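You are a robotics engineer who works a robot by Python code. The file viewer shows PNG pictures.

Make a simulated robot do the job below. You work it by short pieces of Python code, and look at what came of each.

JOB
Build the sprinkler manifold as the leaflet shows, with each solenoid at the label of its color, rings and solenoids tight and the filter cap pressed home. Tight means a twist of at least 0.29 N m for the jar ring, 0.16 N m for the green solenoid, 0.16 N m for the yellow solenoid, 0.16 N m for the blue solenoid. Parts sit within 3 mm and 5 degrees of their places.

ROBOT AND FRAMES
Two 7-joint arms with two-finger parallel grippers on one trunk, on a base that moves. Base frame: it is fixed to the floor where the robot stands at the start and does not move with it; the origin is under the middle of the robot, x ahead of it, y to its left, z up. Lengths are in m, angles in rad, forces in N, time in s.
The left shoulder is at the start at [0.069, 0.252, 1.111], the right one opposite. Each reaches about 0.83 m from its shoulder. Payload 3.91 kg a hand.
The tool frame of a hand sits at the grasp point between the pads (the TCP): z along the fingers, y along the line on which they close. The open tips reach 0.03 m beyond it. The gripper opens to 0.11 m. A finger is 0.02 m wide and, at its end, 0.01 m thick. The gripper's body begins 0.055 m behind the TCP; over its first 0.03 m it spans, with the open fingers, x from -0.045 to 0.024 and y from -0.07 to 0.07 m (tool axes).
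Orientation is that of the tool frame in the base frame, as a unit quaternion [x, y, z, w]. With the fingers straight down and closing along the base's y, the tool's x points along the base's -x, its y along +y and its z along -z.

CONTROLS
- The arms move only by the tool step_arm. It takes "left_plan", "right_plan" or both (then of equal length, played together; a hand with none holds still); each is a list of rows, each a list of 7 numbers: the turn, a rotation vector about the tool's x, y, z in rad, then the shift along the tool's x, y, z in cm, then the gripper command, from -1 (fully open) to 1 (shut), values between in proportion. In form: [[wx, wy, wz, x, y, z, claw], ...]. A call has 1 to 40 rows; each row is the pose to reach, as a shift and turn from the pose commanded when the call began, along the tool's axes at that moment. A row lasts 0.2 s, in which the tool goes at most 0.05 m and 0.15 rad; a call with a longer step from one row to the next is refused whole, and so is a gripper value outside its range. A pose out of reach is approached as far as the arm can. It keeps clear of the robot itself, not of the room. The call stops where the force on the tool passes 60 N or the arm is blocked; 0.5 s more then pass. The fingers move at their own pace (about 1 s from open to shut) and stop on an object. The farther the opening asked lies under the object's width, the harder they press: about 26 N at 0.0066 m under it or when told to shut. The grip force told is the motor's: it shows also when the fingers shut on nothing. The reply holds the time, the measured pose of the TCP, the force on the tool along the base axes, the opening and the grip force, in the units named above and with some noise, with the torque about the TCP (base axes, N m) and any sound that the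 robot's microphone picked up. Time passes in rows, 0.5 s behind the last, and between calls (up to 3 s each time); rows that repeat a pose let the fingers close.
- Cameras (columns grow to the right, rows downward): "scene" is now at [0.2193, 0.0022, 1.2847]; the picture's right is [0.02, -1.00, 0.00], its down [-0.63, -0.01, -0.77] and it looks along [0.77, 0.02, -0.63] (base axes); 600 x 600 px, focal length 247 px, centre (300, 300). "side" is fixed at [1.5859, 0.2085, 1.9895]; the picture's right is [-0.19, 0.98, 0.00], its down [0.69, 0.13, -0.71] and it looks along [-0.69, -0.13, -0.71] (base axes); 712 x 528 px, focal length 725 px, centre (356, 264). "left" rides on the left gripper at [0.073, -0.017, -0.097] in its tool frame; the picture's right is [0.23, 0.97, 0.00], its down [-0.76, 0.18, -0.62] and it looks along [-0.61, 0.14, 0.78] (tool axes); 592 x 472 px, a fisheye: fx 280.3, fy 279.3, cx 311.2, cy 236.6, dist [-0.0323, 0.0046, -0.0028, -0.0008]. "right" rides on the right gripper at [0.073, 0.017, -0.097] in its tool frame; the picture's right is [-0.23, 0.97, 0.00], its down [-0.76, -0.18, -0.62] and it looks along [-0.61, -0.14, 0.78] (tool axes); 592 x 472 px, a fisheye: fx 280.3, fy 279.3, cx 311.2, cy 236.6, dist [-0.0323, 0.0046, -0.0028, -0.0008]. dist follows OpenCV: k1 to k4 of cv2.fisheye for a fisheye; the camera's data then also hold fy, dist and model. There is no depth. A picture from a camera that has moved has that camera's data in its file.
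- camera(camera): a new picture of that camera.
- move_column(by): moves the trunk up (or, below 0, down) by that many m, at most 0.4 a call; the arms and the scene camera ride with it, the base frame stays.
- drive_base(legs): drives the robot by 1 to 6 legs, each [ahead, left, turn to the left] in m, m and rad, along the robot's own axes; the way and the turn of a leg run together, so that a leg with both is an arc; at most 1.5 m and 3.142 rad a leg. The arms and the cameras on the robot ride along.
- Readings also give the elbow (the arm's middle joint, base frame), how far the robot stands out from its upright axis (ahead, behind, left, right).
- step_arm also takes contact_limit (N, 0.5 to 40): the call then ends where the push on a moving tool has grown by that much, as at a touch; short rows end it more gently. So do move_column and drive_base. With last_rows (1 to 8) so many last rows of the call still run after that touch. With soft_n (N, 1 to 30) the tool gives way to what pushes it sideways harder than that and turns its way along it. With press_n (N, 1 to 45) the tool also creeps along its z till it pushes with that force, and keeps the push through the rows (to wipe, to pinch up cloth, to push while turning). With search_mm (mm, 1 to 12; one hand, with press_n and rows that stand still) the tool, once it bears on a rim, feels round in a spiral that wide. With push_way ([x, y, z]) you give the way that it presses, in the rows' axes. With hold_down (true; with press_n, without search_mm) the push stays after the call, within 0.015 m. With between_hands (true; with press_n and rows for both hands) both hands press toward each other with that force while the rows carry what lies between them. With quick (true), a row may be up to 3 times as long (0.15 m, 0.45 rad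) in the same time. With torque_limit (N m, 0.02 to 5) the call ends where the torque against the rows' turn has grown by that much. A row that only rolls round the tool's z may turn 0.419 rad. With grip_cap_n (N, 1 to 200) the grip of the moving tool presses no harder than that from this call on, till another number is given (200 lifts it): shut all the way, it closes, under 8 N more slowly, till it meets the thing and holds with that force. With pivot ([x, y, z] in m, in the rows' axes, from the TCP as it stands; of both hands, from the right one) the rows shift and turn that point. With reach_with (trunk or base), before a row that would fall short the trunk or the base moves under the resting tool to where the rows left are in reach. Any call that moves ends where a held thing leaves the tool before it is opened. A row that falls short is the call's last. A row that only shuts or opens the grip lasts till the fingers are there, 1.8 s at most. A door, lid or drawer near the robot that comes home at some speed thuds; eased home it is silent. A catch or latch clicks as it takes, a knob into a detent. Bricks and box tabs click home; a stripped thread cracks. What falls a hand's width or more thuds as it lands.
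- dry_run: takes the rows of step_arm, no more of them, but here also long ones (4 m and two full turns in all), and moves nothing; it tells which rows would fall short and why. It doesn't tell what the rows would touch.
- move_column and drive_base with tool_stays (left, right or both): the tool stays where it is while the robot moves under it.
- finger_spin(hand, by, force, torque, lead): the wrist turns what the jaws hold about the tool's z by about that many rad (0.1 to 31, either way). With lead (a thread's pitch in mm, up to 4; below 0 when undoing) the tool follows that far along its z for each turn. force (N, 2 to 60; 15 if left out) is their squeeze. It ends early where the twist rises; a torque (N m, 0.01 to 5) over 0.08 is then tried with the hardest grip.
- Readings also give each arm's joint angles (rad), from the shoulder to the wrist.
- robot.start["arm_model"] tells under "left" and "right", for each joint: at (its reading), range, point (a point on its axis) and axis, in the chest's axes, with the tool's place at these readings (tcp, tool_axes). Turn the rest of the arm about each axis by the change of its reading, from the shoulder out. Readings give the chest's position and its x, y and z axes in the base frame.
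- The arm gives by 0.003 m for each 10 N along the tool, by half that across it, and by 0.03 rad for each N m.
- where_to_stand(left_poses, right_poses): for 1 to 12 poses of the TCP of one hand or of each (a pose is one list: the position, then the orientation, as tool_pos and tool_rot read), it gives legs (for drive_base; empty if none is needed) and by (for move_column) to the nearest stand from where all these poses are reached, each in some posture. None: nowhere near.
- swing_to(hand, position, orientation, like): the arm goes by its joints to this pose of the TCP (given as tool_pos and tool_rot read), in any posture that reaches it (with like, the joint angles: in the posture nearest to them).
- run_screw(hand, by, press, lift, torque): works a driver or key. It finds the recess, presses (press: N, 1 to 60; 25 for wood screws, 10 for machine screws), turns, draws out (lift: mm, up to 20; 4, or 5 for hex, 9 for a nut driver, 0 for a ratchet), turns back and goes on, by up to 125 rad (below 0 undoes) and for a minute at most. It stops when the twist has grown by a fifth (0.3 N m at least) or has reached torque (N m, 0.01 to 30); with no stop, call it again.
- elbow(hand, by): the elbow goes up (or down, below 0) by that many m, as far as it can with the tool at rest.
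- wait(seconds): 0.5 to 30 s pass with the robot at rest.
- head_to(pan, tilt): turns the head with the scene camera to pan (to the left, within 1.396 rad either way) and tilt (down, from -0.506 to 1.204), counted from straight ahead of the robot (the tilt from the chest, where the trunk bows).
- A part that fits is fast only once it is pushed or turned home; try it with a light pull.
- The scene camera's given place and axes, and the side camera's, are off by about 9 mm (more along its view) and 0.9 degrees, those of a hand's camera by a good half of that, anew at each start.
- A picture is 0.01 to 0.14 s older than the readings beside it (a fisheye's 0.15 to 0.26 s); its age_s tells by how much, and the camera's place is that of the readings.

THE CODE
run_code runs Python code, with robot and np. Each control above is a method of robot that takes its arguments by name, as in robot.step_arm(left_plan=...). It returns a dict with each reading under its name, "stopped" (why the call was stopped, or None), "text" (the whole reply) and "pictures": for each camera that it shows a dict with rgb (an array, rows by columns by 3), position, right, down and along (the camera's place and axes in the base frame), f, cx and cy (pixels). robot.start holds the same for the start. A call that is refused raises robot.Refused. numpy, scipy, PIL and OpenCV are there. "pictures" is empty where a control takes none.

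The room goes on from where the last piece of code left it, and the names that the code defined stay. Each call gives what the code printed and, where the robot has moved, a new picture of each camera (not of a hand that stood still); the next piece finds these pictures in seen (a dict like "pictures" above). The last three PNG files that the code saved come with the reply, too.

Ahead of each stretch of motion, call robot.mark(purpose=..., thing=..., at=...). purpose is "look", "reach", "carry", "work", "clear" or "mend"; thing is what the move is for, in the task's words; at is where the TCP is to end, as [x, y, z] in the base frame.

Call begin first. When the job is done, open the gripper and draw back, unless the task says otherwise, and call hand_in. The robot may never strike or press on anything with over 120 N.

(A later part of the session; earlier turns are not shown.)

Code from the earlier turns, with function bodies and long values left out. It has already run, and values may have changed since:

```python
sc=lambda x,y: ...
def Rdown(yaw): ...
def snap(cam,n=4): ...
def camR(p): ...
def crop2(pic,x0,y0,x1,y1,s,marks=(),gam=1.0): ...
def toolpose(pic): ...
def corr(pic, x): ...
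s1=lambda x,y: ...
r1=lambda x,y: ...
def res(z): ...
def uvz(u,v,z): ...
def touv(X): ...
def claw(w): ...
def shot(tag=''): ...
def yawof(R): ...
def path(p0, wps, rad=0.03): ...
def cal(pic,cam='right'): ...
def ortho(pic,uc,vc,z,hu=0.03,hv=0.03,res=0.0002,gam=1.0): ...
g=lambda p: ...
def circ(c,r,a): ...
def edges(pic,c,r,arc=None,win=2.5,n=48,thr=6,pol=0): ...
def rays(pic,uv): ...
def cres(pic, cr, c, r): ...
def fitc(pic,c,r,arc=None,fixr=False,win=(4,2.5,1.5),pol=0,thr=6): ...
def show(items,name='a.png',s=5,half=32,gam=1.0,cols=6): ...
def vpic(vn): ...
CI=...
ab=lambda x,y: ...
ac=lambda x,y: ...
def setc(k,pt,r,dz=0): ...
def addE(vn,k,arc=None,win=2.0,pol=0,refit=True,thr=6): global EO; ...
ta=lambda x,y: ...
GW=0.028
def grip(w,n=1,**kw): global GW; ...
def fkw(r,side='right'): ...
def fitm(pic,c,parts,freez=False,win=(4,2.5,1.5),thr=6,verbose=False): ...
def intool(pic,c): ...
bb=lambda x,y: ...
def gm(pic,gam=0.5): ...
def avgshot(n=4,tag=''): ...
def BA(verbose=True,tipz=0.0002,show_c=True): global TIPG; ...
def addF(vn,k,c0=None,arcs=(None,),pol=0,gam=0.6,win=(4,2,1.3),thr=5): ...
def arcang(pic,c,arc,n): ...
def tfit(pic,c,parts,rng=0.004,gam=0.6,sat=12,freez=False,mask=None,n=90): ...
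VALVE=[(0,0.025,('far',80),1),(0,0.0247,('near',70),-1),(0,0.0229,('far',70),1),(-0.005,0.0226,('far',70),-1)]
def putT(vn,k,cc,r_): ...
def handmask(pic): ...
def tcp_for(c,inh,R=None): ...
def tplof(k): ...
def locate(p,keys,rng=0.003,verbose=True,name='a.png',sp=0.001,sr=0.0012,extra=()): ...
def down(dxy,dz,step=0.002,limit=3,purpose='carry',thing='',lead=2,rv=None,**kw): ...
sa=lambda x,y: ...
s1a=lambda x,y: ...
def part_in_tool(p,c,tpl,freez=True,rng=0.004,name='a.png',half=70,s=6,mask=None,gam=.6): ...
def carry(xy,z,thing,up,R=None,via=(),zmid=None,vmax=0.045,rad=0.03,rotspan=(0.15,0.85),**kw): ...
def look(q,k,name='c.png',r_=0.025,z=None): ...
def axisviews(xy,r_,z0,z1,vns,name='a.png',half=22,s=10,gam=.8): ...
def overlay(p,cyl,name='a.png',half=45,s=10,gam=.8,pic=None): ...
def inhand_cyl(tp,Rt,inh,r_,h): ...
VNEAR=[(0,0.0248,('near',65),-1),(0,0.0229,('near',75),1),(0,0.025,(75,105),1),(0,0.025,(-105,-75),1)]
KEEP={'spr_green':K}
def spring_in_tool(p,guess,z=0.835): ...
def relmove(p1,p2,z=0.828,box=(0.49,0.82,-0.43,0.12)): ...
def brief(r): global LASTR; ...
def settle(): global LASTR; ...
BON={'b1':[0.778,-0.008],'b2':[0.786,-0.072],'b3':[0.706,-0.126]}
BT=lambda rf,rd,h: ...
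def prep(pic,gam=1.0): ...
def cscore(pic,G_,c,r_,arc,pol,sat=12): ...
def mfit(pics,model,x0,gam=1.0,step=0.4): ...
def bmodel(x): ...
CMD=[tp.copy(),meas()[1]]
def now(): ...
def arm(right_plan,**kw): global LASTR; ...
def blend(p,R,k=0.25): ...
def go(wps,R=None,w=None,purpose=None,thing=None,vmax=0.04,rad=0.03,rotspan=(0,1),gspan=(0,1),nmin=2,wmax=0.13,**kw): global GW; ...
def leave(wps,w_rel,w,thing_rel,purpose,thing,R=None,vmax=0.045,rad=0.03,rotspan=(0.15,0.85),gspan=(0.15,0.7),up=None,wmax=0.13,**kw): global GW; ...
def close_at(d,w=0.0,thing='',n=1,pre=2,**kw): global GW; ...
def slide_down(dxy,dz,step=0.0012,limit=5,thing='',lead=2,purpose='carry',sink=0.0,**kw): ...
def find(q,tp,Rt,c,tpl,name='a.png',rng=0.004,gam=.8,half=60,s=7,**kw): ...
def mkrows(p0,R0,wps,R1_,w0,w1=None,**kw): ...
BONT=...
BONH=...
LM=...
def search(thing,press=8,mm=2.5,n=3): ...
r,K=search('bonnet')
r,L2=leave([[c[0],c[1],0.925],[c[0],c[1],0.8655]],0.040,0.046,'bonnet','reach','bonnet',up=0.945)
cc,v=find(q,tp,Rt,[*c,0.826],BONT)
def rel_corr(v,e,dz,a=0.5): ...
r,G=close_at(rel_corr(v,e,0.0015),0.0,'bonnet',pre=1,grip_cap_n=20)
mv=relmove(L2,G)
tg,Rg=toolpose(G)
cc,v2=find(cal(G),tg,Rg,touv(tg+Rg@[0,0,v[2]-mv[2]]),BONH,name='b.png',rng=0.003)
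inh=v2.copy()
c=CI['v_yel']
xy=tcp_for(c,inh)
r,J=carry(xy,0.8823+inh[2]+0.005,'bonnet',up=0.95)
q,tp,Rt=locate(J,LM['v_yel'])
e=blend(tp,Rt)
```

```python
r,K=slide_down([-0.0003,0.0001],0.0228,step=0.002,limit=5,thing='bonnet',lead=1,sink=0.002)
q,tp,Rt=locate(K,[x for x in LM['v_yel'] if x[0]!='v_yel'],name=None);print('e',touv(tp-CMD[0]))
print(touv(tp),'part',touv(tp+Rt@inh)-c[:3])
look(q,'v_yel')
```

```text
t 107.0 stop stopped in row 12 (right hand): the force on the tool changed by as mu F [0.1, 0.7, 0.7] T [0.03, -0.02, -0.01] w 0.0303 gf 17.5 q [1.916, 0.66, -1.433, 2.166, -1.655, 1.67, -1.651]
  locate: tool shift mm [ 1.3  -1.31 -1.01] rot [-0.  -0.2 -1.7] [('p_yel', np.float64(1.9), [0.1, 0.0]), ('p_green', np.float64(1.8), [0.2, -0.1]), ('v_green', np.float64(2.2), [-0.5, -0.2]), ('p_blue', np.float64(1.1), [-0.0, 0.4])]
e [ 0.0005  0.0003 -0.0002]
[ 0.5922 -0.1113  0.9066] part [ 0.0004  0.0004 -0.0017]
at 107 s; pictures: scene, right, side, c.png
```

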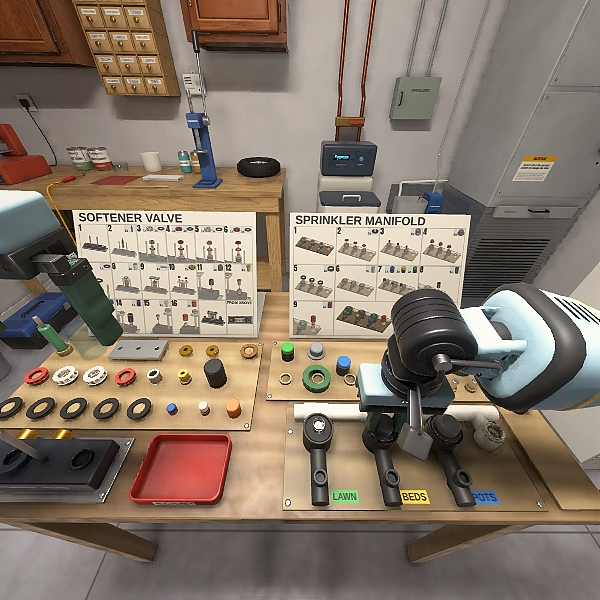

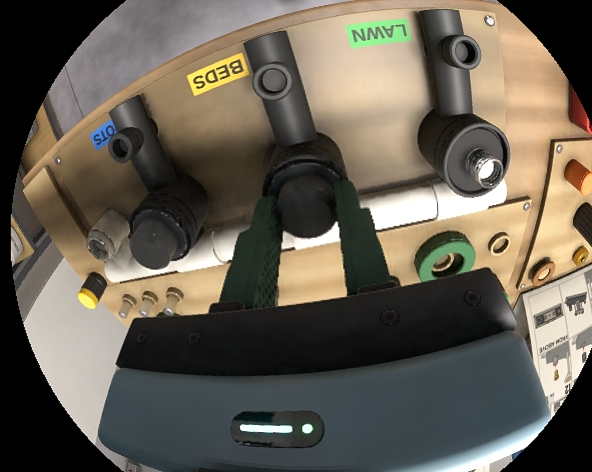

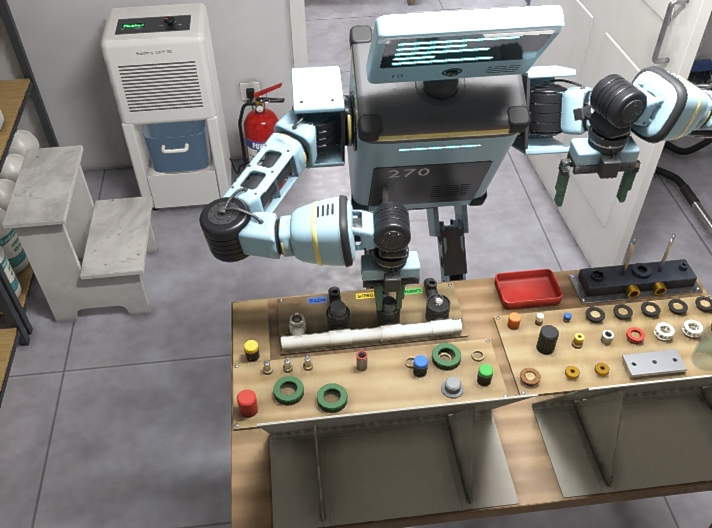

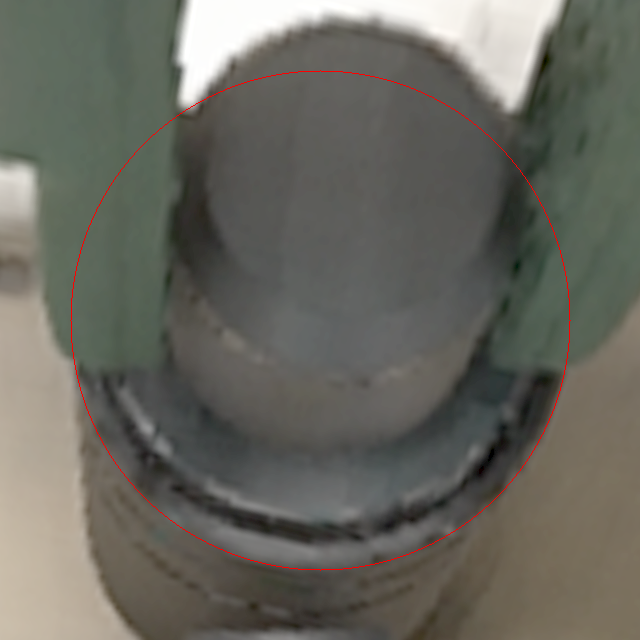

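```python
blend(tp,Rt,0.3)
c=BON['b1']
r,L2=leave([[c[0]-.001,c[1]-.001,0.925],[c[0]-.001,c[1]-.001,0.865]],0.040,0.046,'bonnet','reach','bonnet',up=0.945);KEEP['b1']=L2
q,tp,Rt=locate(L2,['ring1o','screen','ring2o','ring3o'],name='b.png');e=blend(tp,Rt,0.25)
cc,v=find(q,tp,Rt,[*c,0.826],BONT)
```

```text
true-cmd mm [ 0.54  0.3  -0.18] mrad [-1.4 -0.6 -2. ]
t 107.6 stop None F [-0.3, 0.1, 1.3] T [-0.03, -0.03, -0.03] w 0.0402 gf 0.0 q [1.916, 0.66, -1.433, 2.166, -1.655, 1.67, -1.651]
t 110.1 stop None F [0.9, 0.1, 0.5] T [0.01, -0.01, -0.01] w 0.046 gf 0.1 q [1.92, 0.155, -1.477, 1.182, -1.74, 1.573, -2.124]
  locate: tool shift mm [ 1.67  0.42 -0.59] rot [-0.1 -0.2  0.4] [('ring1o', np.float64(1.7), [0.0, 0.0]), ('screen', np.float64(2.0), [0.3, 0.1]), ('ring2o', np.float64(2.1), [-0.1, 0.1]), ('ring3o', np.float64(2.3), [-0.4, -0.2])]
   true-cmd mm [0.99 1.01 0.75] mrad [-5.1 -3.2 -2.4]
   part [ 0.7765 -0.0085  0.826 ] in tool mm [ 0.3  -0.02 39.75] score 1.86
at 111 s; pictures: scene, right, side, b.png, a.png
```

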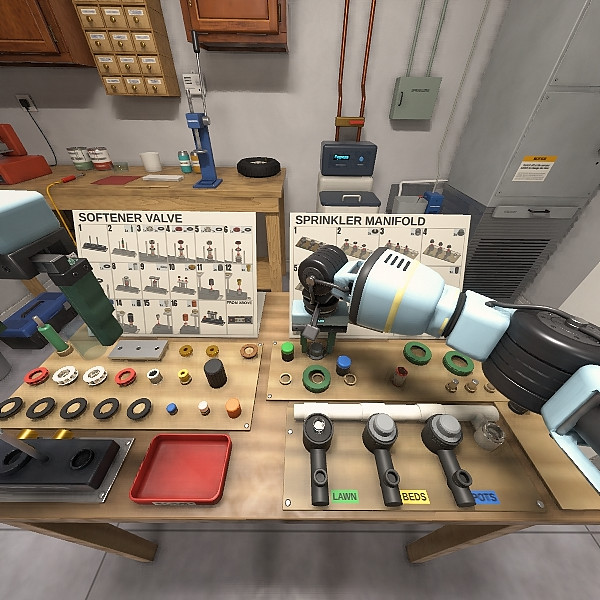

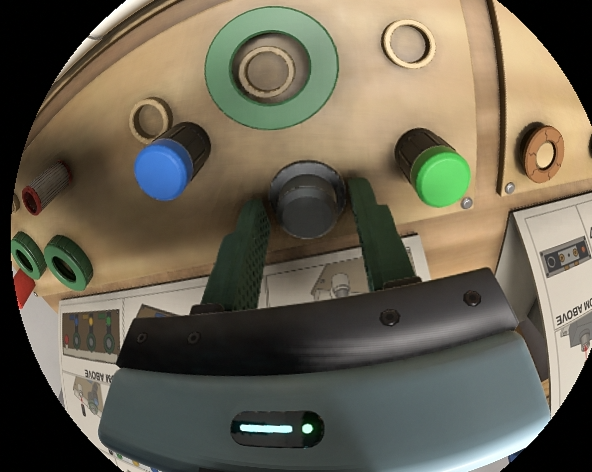

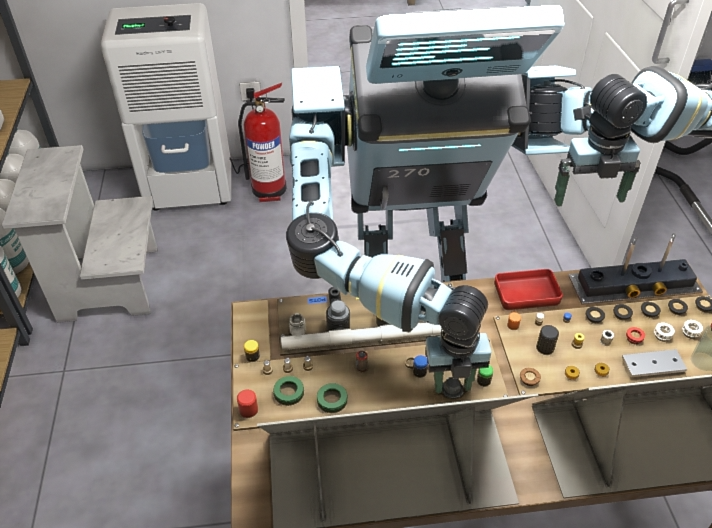

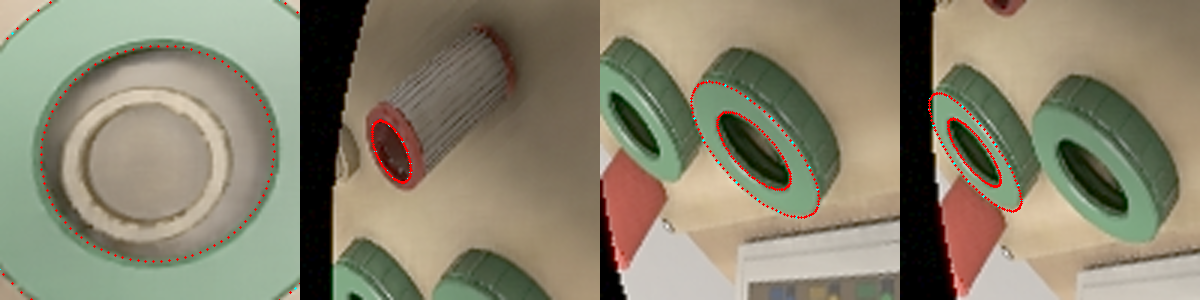

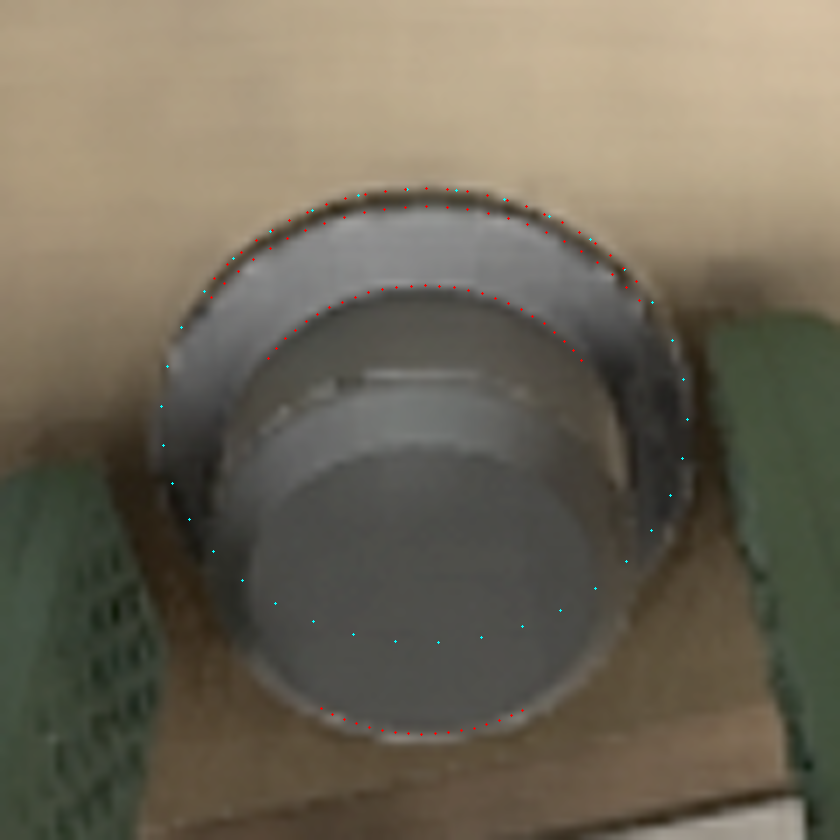

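```python
r,G=close_at([0,0,0],0.0,'bonnet',pre=0,grip_cap_n=20)
assert 0.026<r['right_grip_width']<0.032
mv=relmove(L2,G);tg,Rg=toolpose(G)
cc,v2=find(cal(G),tg,Rg,touv(tg+Rg@[0,0,v[2]-mv[2]]),BONH,name='b.png',rng=0.003)
inh=v2.copy();print(inh,v-mv)
c=CI['v_green'];xy=tcp_for(c,inh)
r,J=carry(xy,0.8823+inh[2]+0.005,'bonnet',up=0.95);KEEP['bon_green']=J
LM['v_green']=['p_green',('v_green',VNEAR[:2]),'p_yel','p_blue']
q,tp,Rt=locate(J,LM['v_green']);e=blend(tp,Rt)
print(touv(tp),'part',touv(tp+Rt@inh)-c[:3],'cmd part',touv(CMD[0]+CMD[1]@inh)-c[:3])
```

```text
t 111.3 stop None F [0.2, -0.2, 0.3] T [-0.03, -0.01, 0.02] w 0.0303 gf 13.7 q [1.922, 0.157, -1.477, 1.183, -1.74, 1.573, -2.124]
   relmove [ 0.03 -0.06 -0.19] n 96 res 0.08
   part [ 0.775  -0.009   0.8265] in tool mm [ 0.26  0.02 39.94] score 1.93
[0.0003 0.     0.0399] [0.0003 0.     0.0399]
t 113.5 stop None F [-0.5, -0.4, 0.2] T [-0.02, -0.01, 0.02] w 0.0302 gf 17.2 q [1.977, 0.33, -1.429, 1.997, -1.614, 1.707, -1.487]
  locate: tool shift mm [-0.04 -1.23 -0.41] rot [ 0.   0.2 -1.9] [('p_green', np.float64(2.0), [0.1, 0.1]), ('v_green', np.float64(1.2), [-0.1, -0.9]), ('p_yel', np.float64(1.2), [-0.6, -0.0]), ('p_blue', np.float64(0.6), [0.5, 0.7])]
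   true-cmd mm [-0.81 -0.4   3.17] mrad [-2.4  0.5 -3.2]
[ 0.5876 -0.007   0.9304] part [-0.0008 -0.0003  0.0216] cmd part [-0.0002 -0.0001  0.0192]
at 114 s; pictures: scene, right, side, b.png, a.png
```

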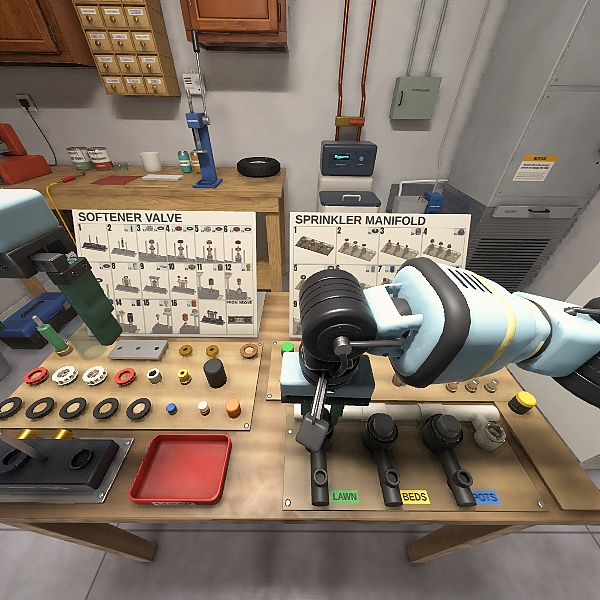

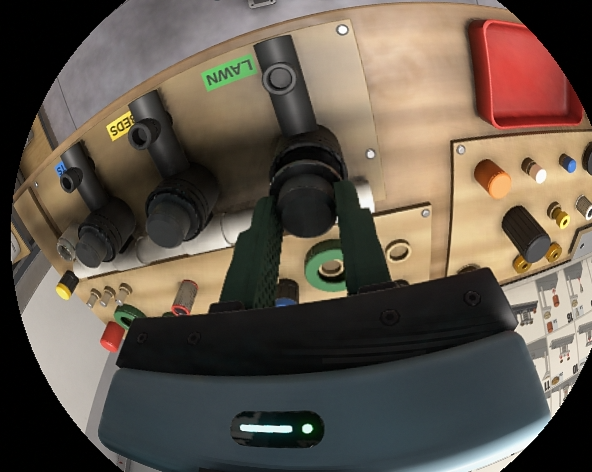

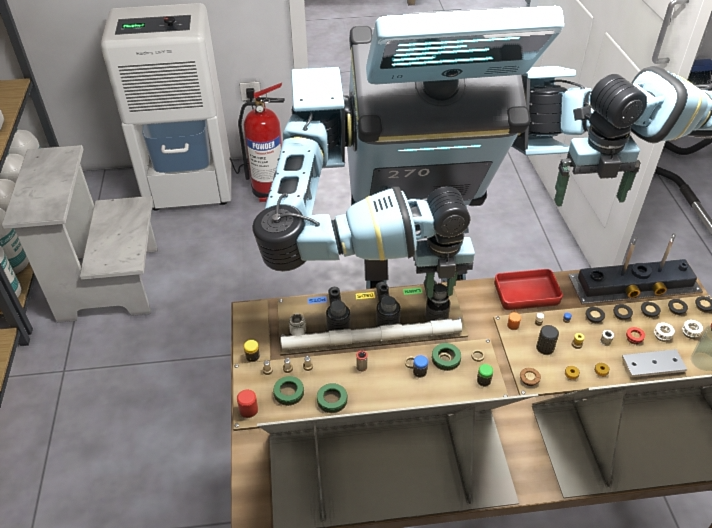

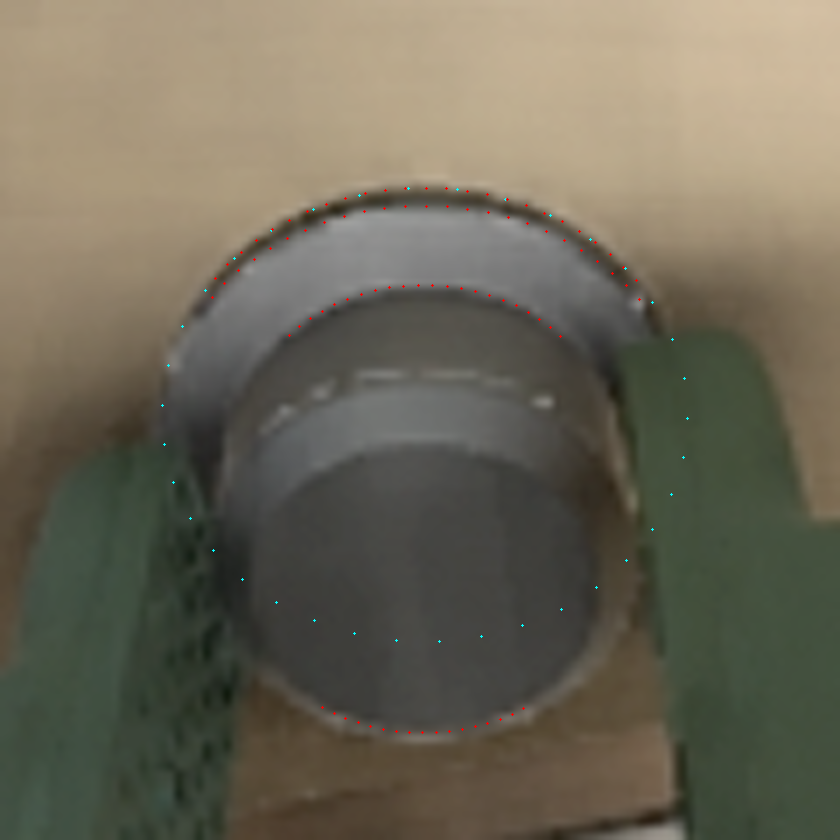

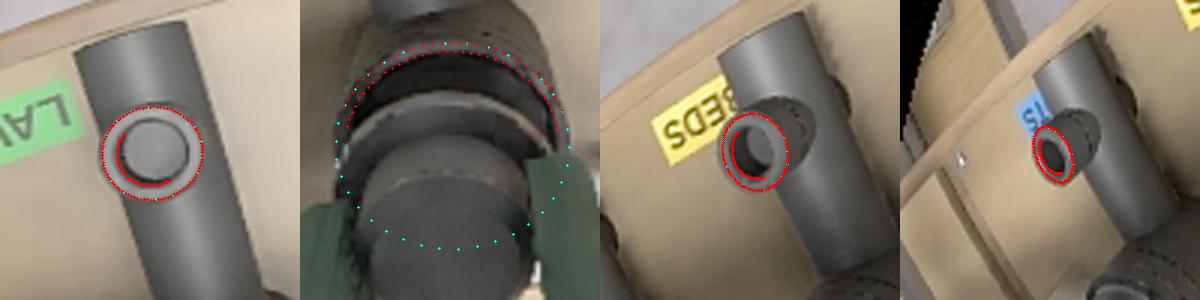

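```python
r,K=slide_down([0.0005,0.0001],0.0245,step=0.002,limit=5,thing='bonnet',lead=1,sink=0.002)
q,tp,Rt=locate(K,['p_green','p_yel','p_blue'],name=None);print('e',touv(tp-CMD[0]))
print(touv(tp),'part',touv(tp+Rt@inh)-c[:3])
look(q,'v_green')
```

```text
t 117.2 stop stopped in row 13 (right hand): the force on the tool changed by as mu F [0.7, 0.3, 0.9] T [-0.02, -0.03, 0.02] w 0.0302 gf 17.8 q [1.939, 0.333, -1.463, 1.995, -1.669, 1.677, -1.494]
  locate: tool shift mm [ 1.1  -0.34 -0.01] rot [-0.1  0.3 -0.1] [('p_green', np.float64(2.0), [0.0, 0.1]), ('p_yel', np.float64(1.2), [-0.4, -0.3]), ('p_blue', np.float64(0.6), [0.6, 0.2])]
e [-0.0005 -0.     -0.0004]
[ 0.5882 -0.0066  0.9074] part [-0.0002  0.0001 -0.0014]
at 117 s; pictures: scene, right, side, c.png
```

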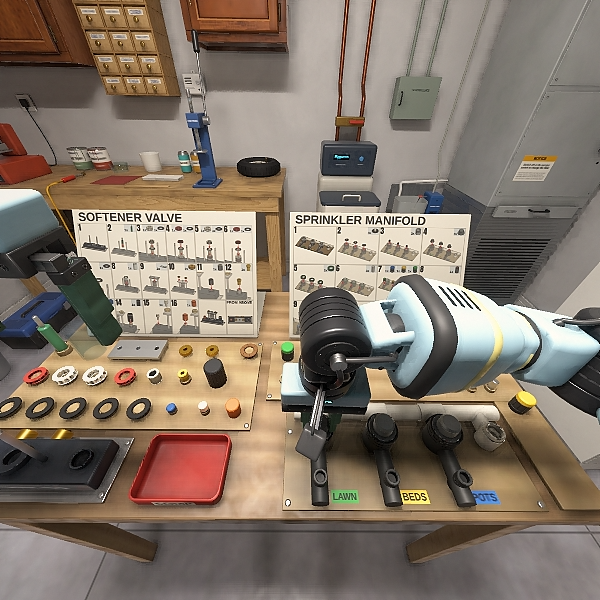

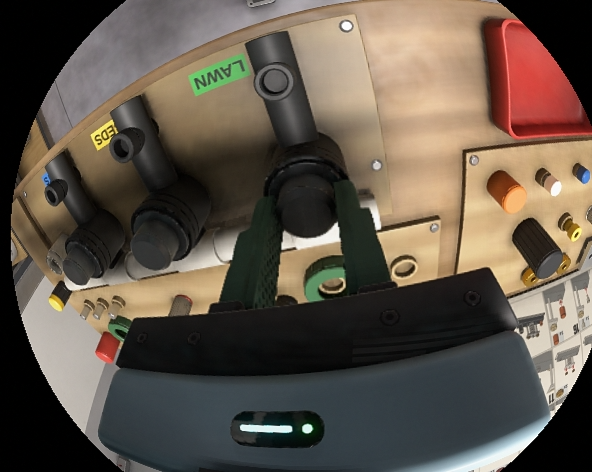

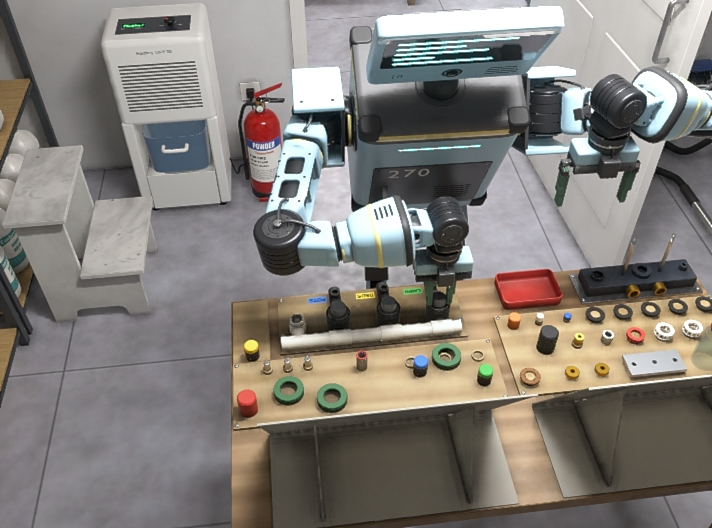

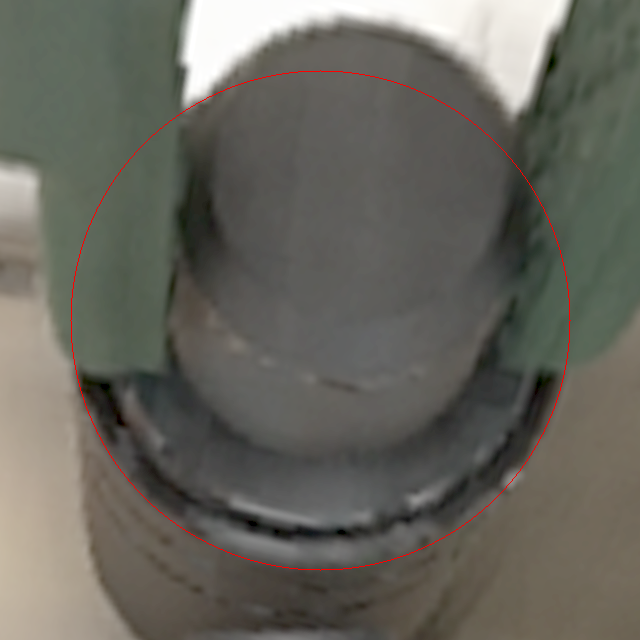

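```python
blend(tp,Rt,0.3)
c=CI['ring1o']
r,L2=leave([[c[0]-.0005,c[1]-.0005,0.925],[c[0]-.0005,c[1]-.0005,0.8625]],0.040,0.070,'bonnet','reach','jar ring',up=0.945,gspan=(0.2,0.55),vmax=0.04);KEEP['r1']=L2
q,tp,Rt=locate(L2,[('ring1o',[(0,0.0289,('near',50),0),(0,0.0289,('far',40),0),(-0.0006,0.0166,None,0)]),'screen','ring2o',('v_green',VALVE[:1])],name='b.png');e=blend(tp,Rt,0.25)
RINGH=[(0,0.0289,('near',45),0),(0,0.0289,('far',35),0),(-0.0006,0.0166,None,0)]
cc,v=find(q,tp,Rt,c[:3],RINGH,half=75,s=6)
```

```text
true-cmd mm [-0.51 -0.04 -0.39] mrad [-2.2 -1.5 -4.6]
t 117.8 stop None F [-0.2, -0.3, -0.3] T [-0.01, -0.02, 0.0] w 0.0404 gf 0.0 q [1.939, 0.333, -1.463, 1.995, -1.667, 1.677, -1.494]
t 119.6 stop None F [-0.4, 0.2, -0.5] T [-0.05, 0.0, 0.0] w 0.0699 gf 0.0 q [1.897, 0.272, -1.496, 1.559, -1.744, 1.595, -1.866]
  locate: tool shift mm [ 0.68  0.44 -1.09] rot [0.6 2.4 0.8] [('ring1o', np.float64(1.5), [-0.1, 0.6]), ('screen', np.float64(2.2), [0.6, -0.5]), ('ring2o', np.float64(2.1), [0.1, -0.0]), ('v_green', np.float64(2.4), [-0.0, -0.2])]
   true-cmd mm [-1.15 -0.95  0.62] mrad [-1.1  3.  -2.5]
   part [ 0.7029 -0.0073  0.8421] in tool mm [-1.64  1.41 20.97] score 1.31
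at 120 s; pictures: scene, right, side, b.png, a.png
```

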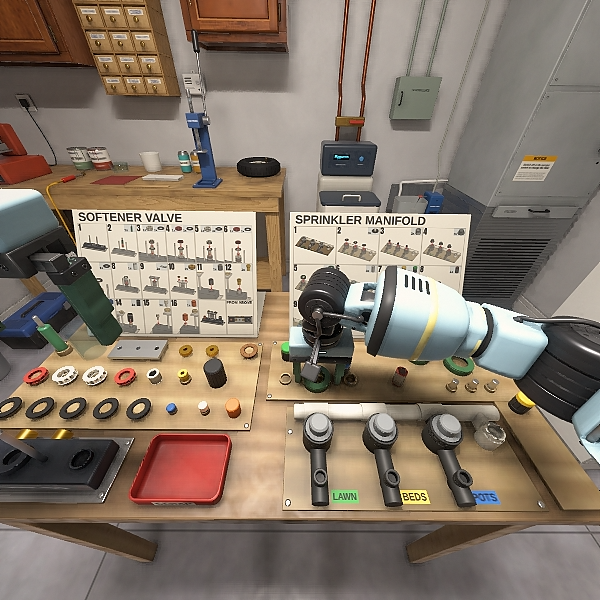

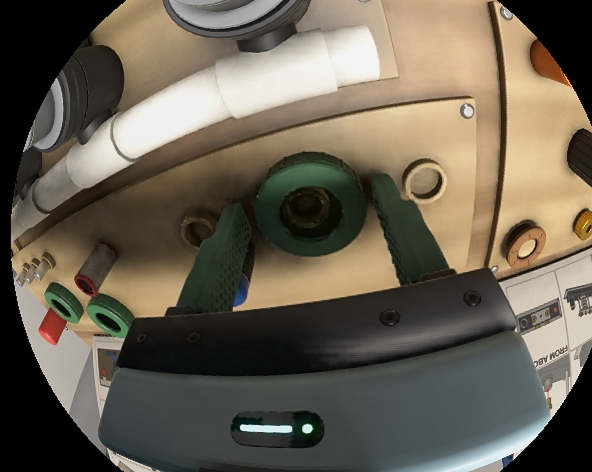

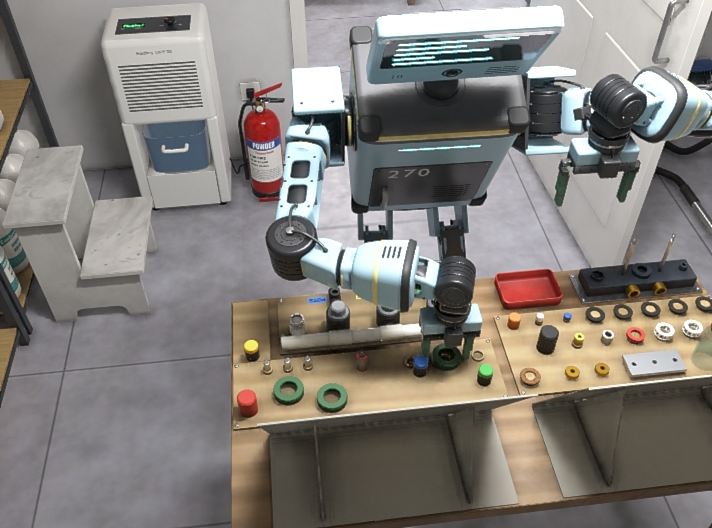

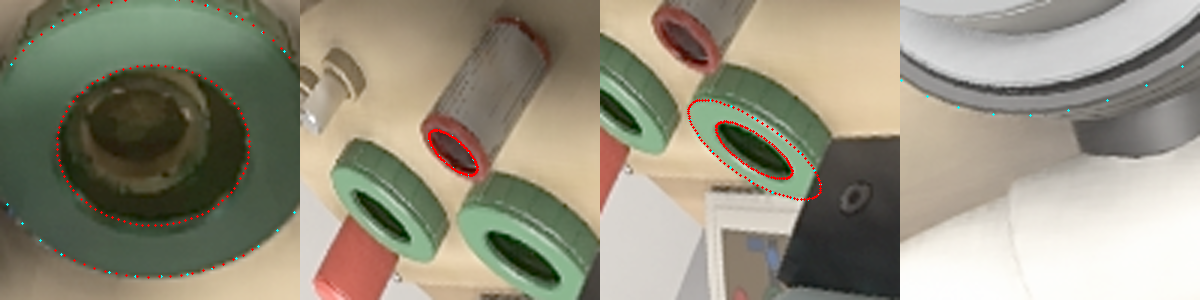

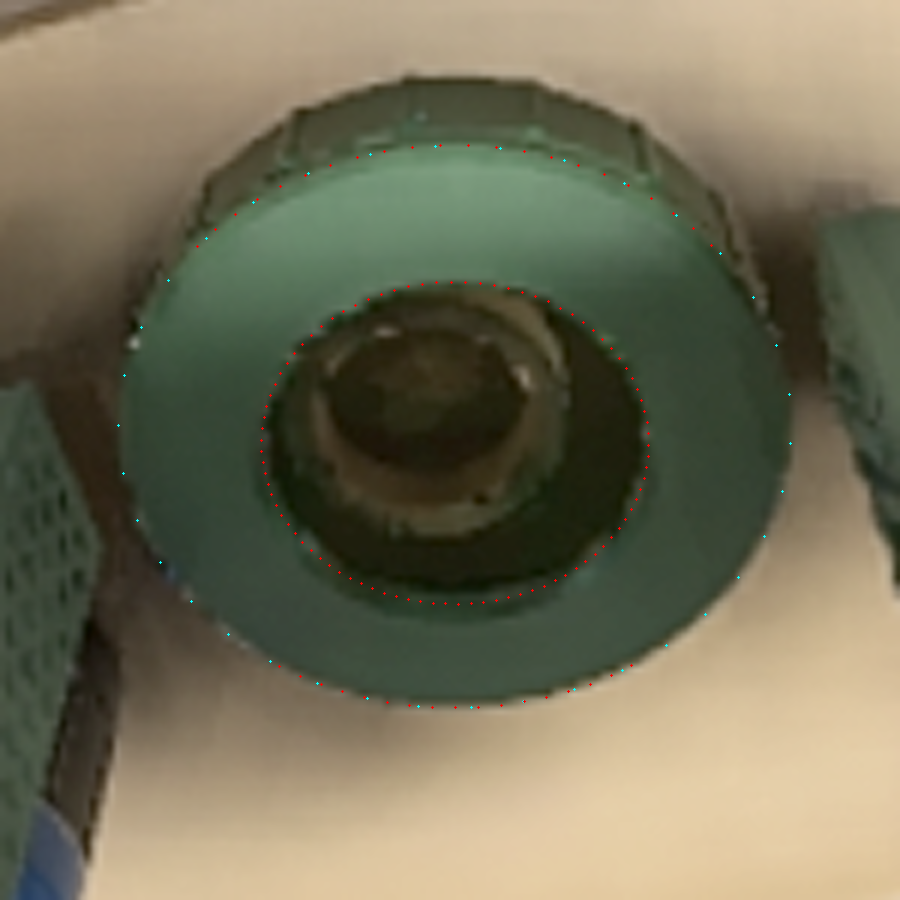

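```python
r,G=close_at(rel_corr(v,e,0.002),0.0,'jar ring',pre=2,grip_cap_n=200)
assert 0.054<r['right_grip_width']<0.062
mv=relmove(L2,G);tg,Rg=toolpose(G)
cc,v2=find(cal(G),tg,Rg,touv(tg+Rg@[0,0,v[2]-mv[2]]),RINGH,name='b.png',rng=0.003,half=75,s=6)
inh=v2.copy();print(inh,v-mv)   # top face of the ring
c=CI['v_green'];xy=tcp_for(c,inh)
r,J=carry(xy,0.8895+0.016+inh[2]+0.005,'jar ring',up=0.95);KEEP['ring_green']=J
q,tp,Rt=locate(J,['p_green','p_yel','p_blue']);e=blend(tp,Rt)
print(touv(tp),'part',touv(tp+Rt@inh)-c[:3],'cmd part',touv(CMD[0]+CMD[1]@inh)-c[:3])
cc,v3=find(q,tp,Rt,touv(tp+Rt@inh),RINGH,name='c.png',rng=0.002,half=75,s=6)
```

```text
t 121.5 stop None F [-0.2, -0.4, -0.5] T [0.01, 0.0, -0.03] w 0.0572 gf 26.0 q [1.894, 0.265, -1.499, 1.548, -1.747, 1.592, -1.869]
   relmove [-1.3   2.19  3.34] n 123 res 0.35
   part [ 0.7019 -0.0078  0.8431] in tool mm [-0.39  0.24 17.63] score 1.25
[-0.0004  0.0002  0.0176] [-0.0003 -0.0008  0.0176]
t 123.3 stop None F [-0.1, 0.4, 0.0] T [-0.01, 0.06, 0.0] w 0.0572 gf 26.0 q [1.962, 0.323, -1.421, 2.0, -1.623, 1.721, -1.477]
  locate: tool shift mm [ 0.04  0.04 -0.06] rot [ 0.   0.4 -0.4] [('p_green', np.float64(2.0), [0.0, 0.0]), ('p_yel', np.float64(1.2), [-0.3, -0.3]), ('p_blue', np.float64(0.6), [0.9, 0.4])]
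   true-cmd mm [-3.08  1.1   0.82] mrad [ 2.4  1.7 -2.4]
[ 0.5847 -0.0057  0.929 ] part [-0.0031  0.0011  0.0424] cmd part [-0.0008  0.0003  0.0418]
   part [ 0.5844 -0.0058  0.9113] in tool mm [ 0.25 -0.01 17.63] score 1.67
at 124 s; pictures: scene, right, side, b.png, a.png, c.png
```

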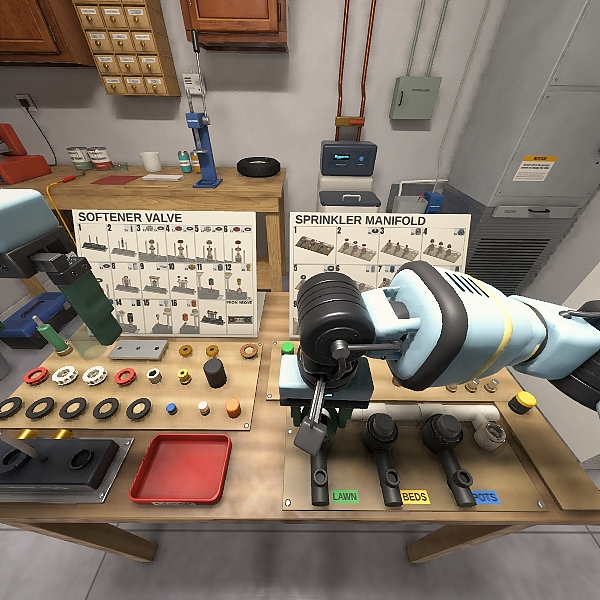

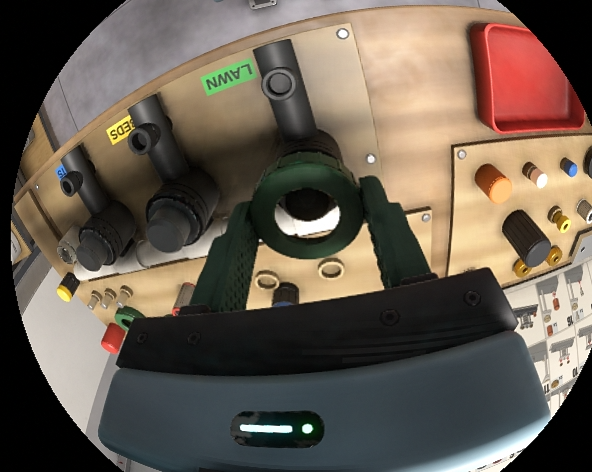

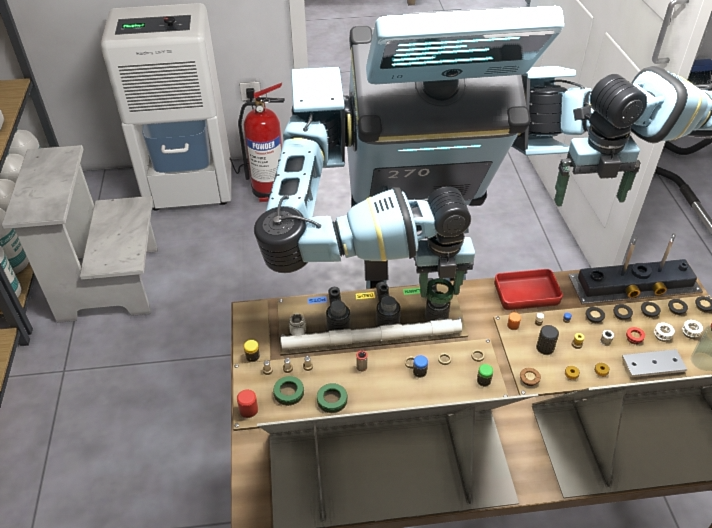

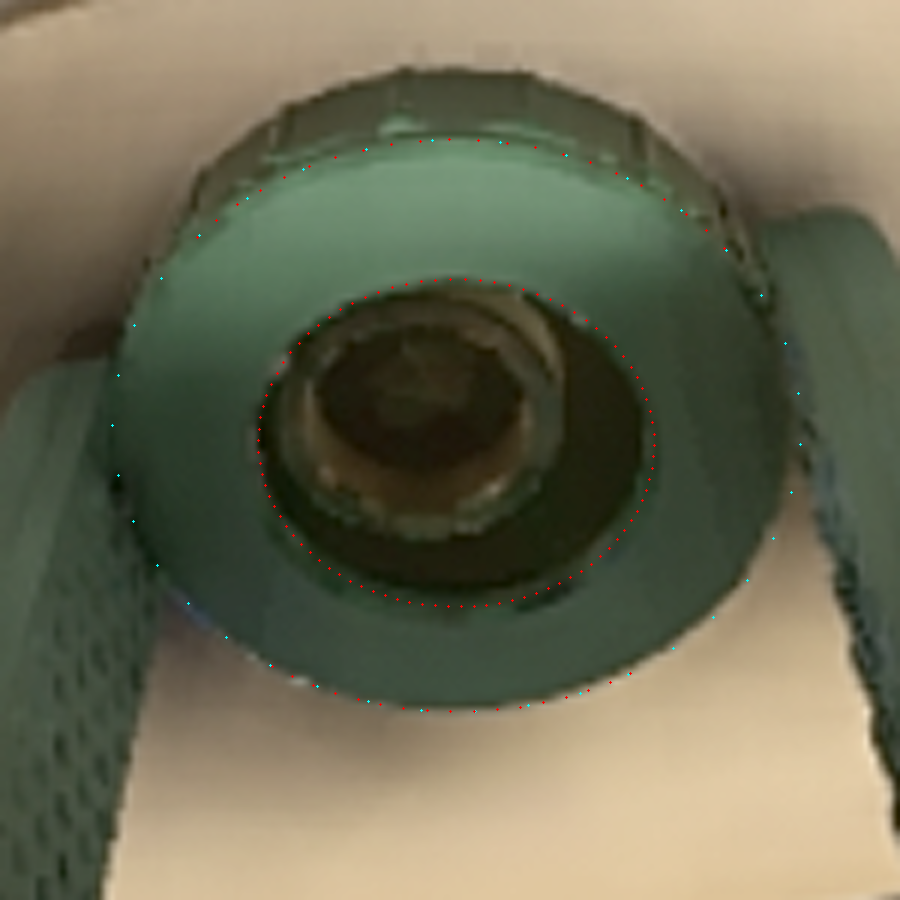

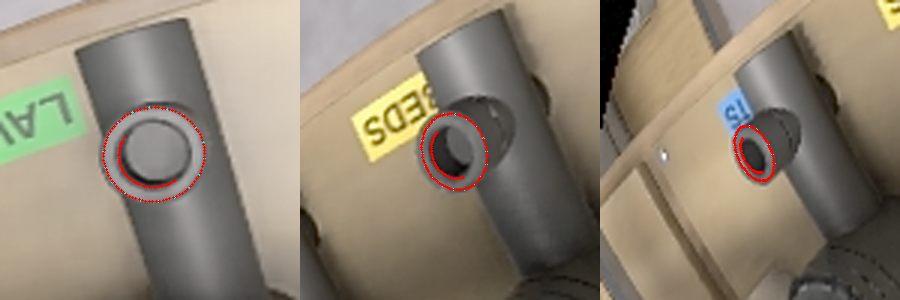

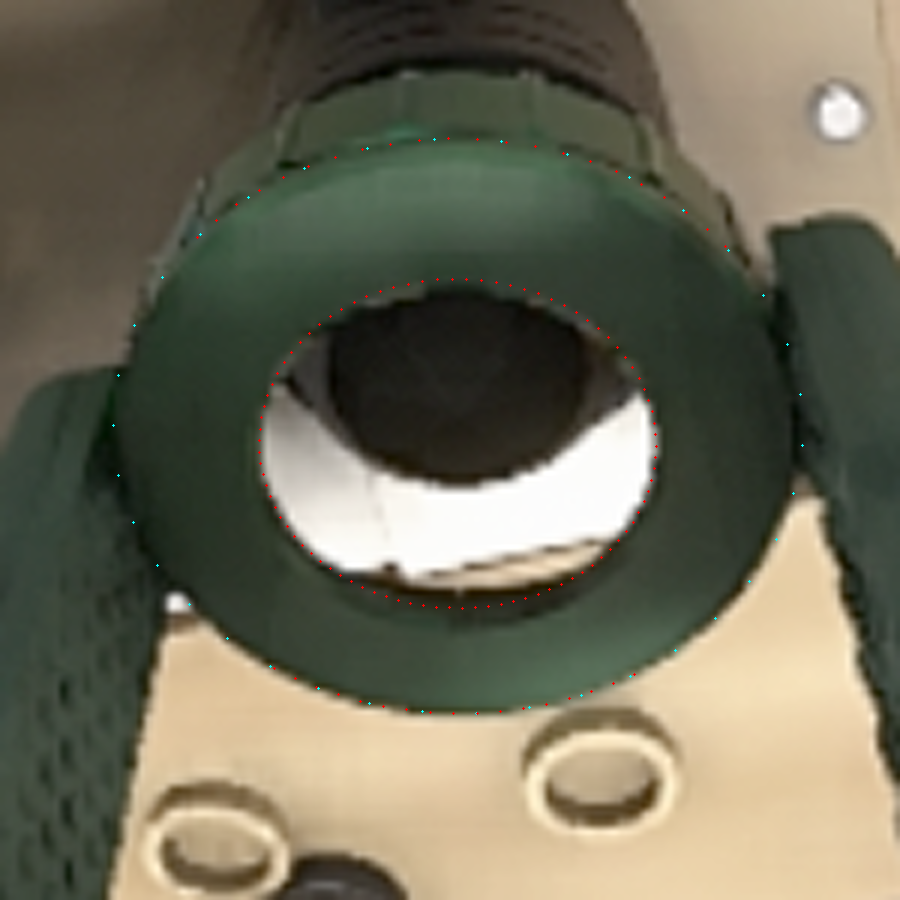

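```python
inh=np.array([-0.0001,0.0,0.0176])
def aim(c,inh,tp,Rt,wa=0.3):
    a=touv(tp+Rt@inh)-np.array(c[:3]);b=touv(CMD[0]+CMD[1]@inh)-np.array(c[:3]);d=-(wa*a+(1-wa)*b);print('   aim',np.round(d*1e3,2));return d
d=aim(c,inh,tp,Rt)
r,K=slide_down([d[0]+0.0002,d[1]],0.039,step=0.0022,limit=4,thing='jar ring',lead=3,sink=0.013)
q,tp,Rt=locate(K,['p_green','p_yel','p_blue'],name=None);print('e',touv(tp-CMD[0]))
print(touv(tp),'part',touv(tp+Rt@inh)-c[:3])
cc,v3=find(q,tp,Rt,touv(tp+Rt@inh),RINGH[:2],name='c.png',rng=0.002,half=75,s=6)
```

```text
aim [  1.77  -0.26 -42.04]
t 125.7 stop stopped in row 7 (right hand): the force on the tool changed by as muc F [0.5, -0.5, 0.3] T [-0.01, -0.06, -0.01] w 0.0572 gf 26.1 q [1.934, 0.328, -1.447, 1.984, -1.663, 1.698, -1.501]
  locate: tool shift mm [0.24 0.1  1.15] rot [-0.1  0.5 -1.1] [('p_green', np.float64(1.9), [0.0, -0.1]), ('p_yel', np.float64(1.2), [-0.3, -0.0]), ('p_blue', np.float64(0.6), [0.7, 0.4])]
e [0.0012 0.0003 0.0001]
[ 0.5902 -0.0066  0.9107] part [0.0021 0.     0.0243]
   part [ 0.5903 -0.0072  0.8931] in tool mm [-0.14 -0.57 17.6 ] score 1.76
at 126 s; pictures: scene, right, side, c.png
```

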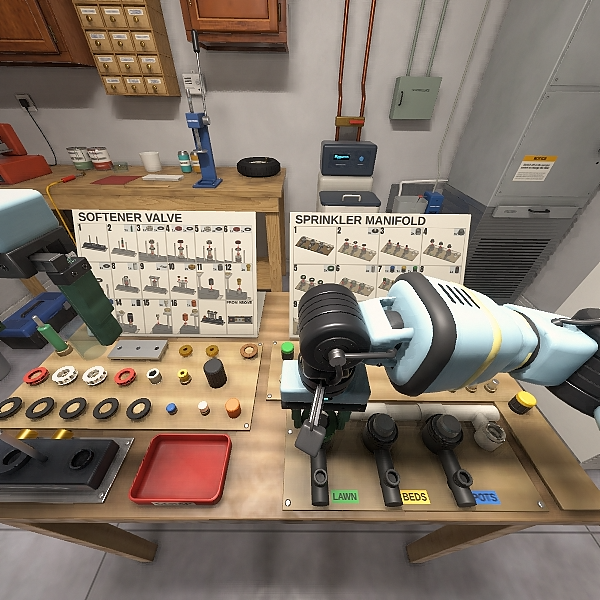

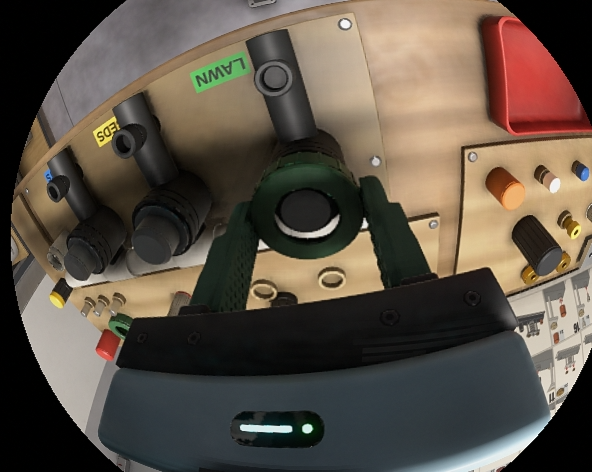

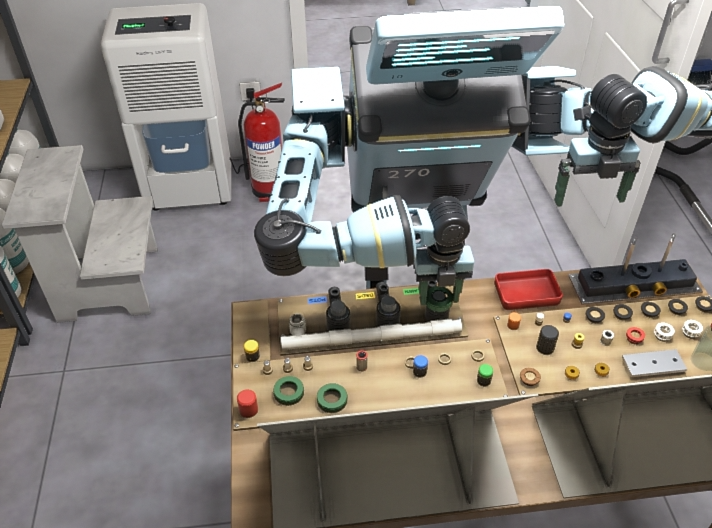

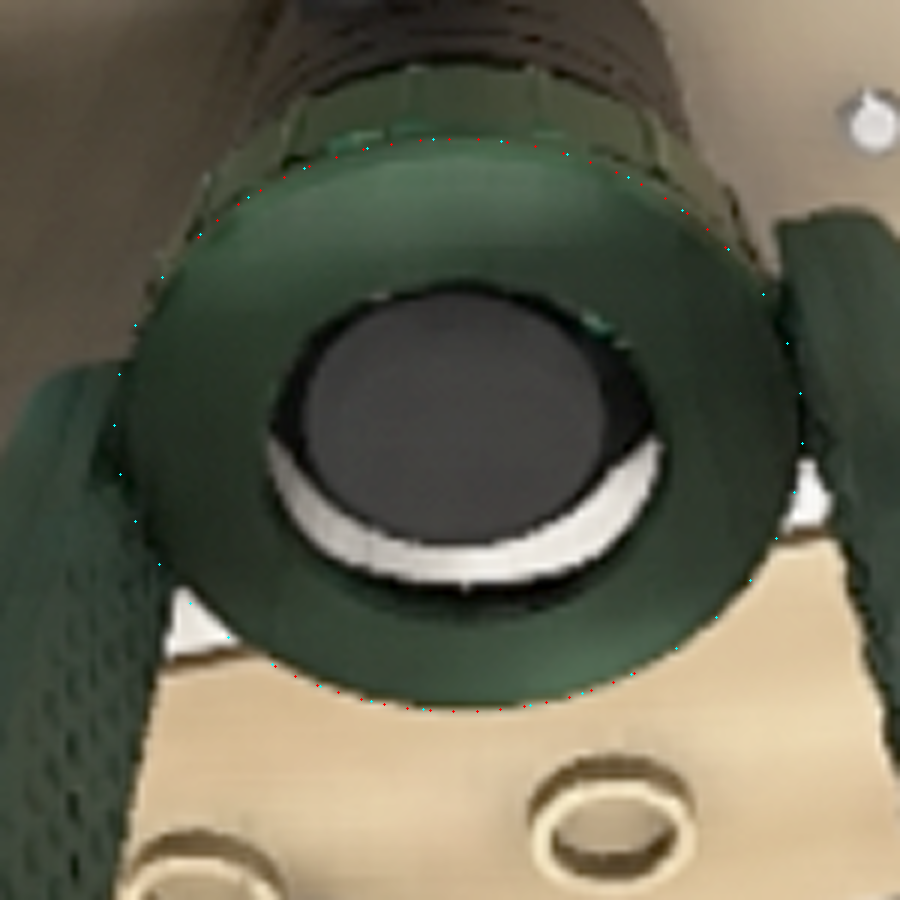

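```python
blend(tp,Rt,0.7)
def redo(dxy,dz,thing,step=0.0018,limit=4,lift=0.0012):
    p0,R0=now();n=int(np.ceil(dz/step));ds=[uvz(dxy[0]/2,dxy[1]/2,lift),uvz(dxy[0],dxy[1],lift)]+[uvz(dxy[0],dxy[1],lift-(dz+lift)*i/n) for i in range(1,n+1)]
    rows=[[0,0,0,*map(float,R0.T@d*100),claw(GW)] for d in ds]
    robot.mark(purpose='carry',thing=thing,at=[float(x) for x in p0+ds[-1]])
    r=arm(rows,contact_limit=limit);brief(r);return r,avgshot()
r,K=redo([-0.0018,0.0002],0.021,'jar ring')
q,tp,Rt=locate(K,['p_green','p_yel','p_blue'],name=None);print('e',touv(tp-CMD[0]))
print(touv(tp),'part',touv(tp+Rt@inh)-c[:3])
cc,v3=find(q,tp,Rt,touv(tp+Rt@inh),RINGH[:2],name='c.png',rng=0.002,half=75,s=6)
```

```text
true-cmd mm [1.24 0.25 0.12] mrad [ 0.7  1.4 -1.7]
t 128.3 stop stopped in row 10 (right hand): the force on the tool changed by as mu F [0.1, -0.2, 0.0] T [0.01, 0.01, 0.0] w 0.0572 gf 25.7 q [1.915, 0.33, -1.463, 1.99, -1.689, 1.682, -1.497]
  locate: tool shift mm [ 0.53 -0.4  -0.04] rot [-0.1  0.8 -1.2] [('p_green', np.float64(2.0), [-0.0, -0.1]), ('p_yel', np.float64(1.2), [-0.1, -0.0]), ('p_blue', np.float64(0.6), [1.0, 0.4])]
e [-0.0002  0.0002  0.    ]
[ 0.5878 -0.0063  0.8995] part [-0.0003  0.0003  0.013 ]
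   part [ 0.5876 -0.0066  0.8819] in tool mm [ 0.16 -0.37 17.6 ] score 1.78
at 128 s; pictures: scene, right, side, c.png
```

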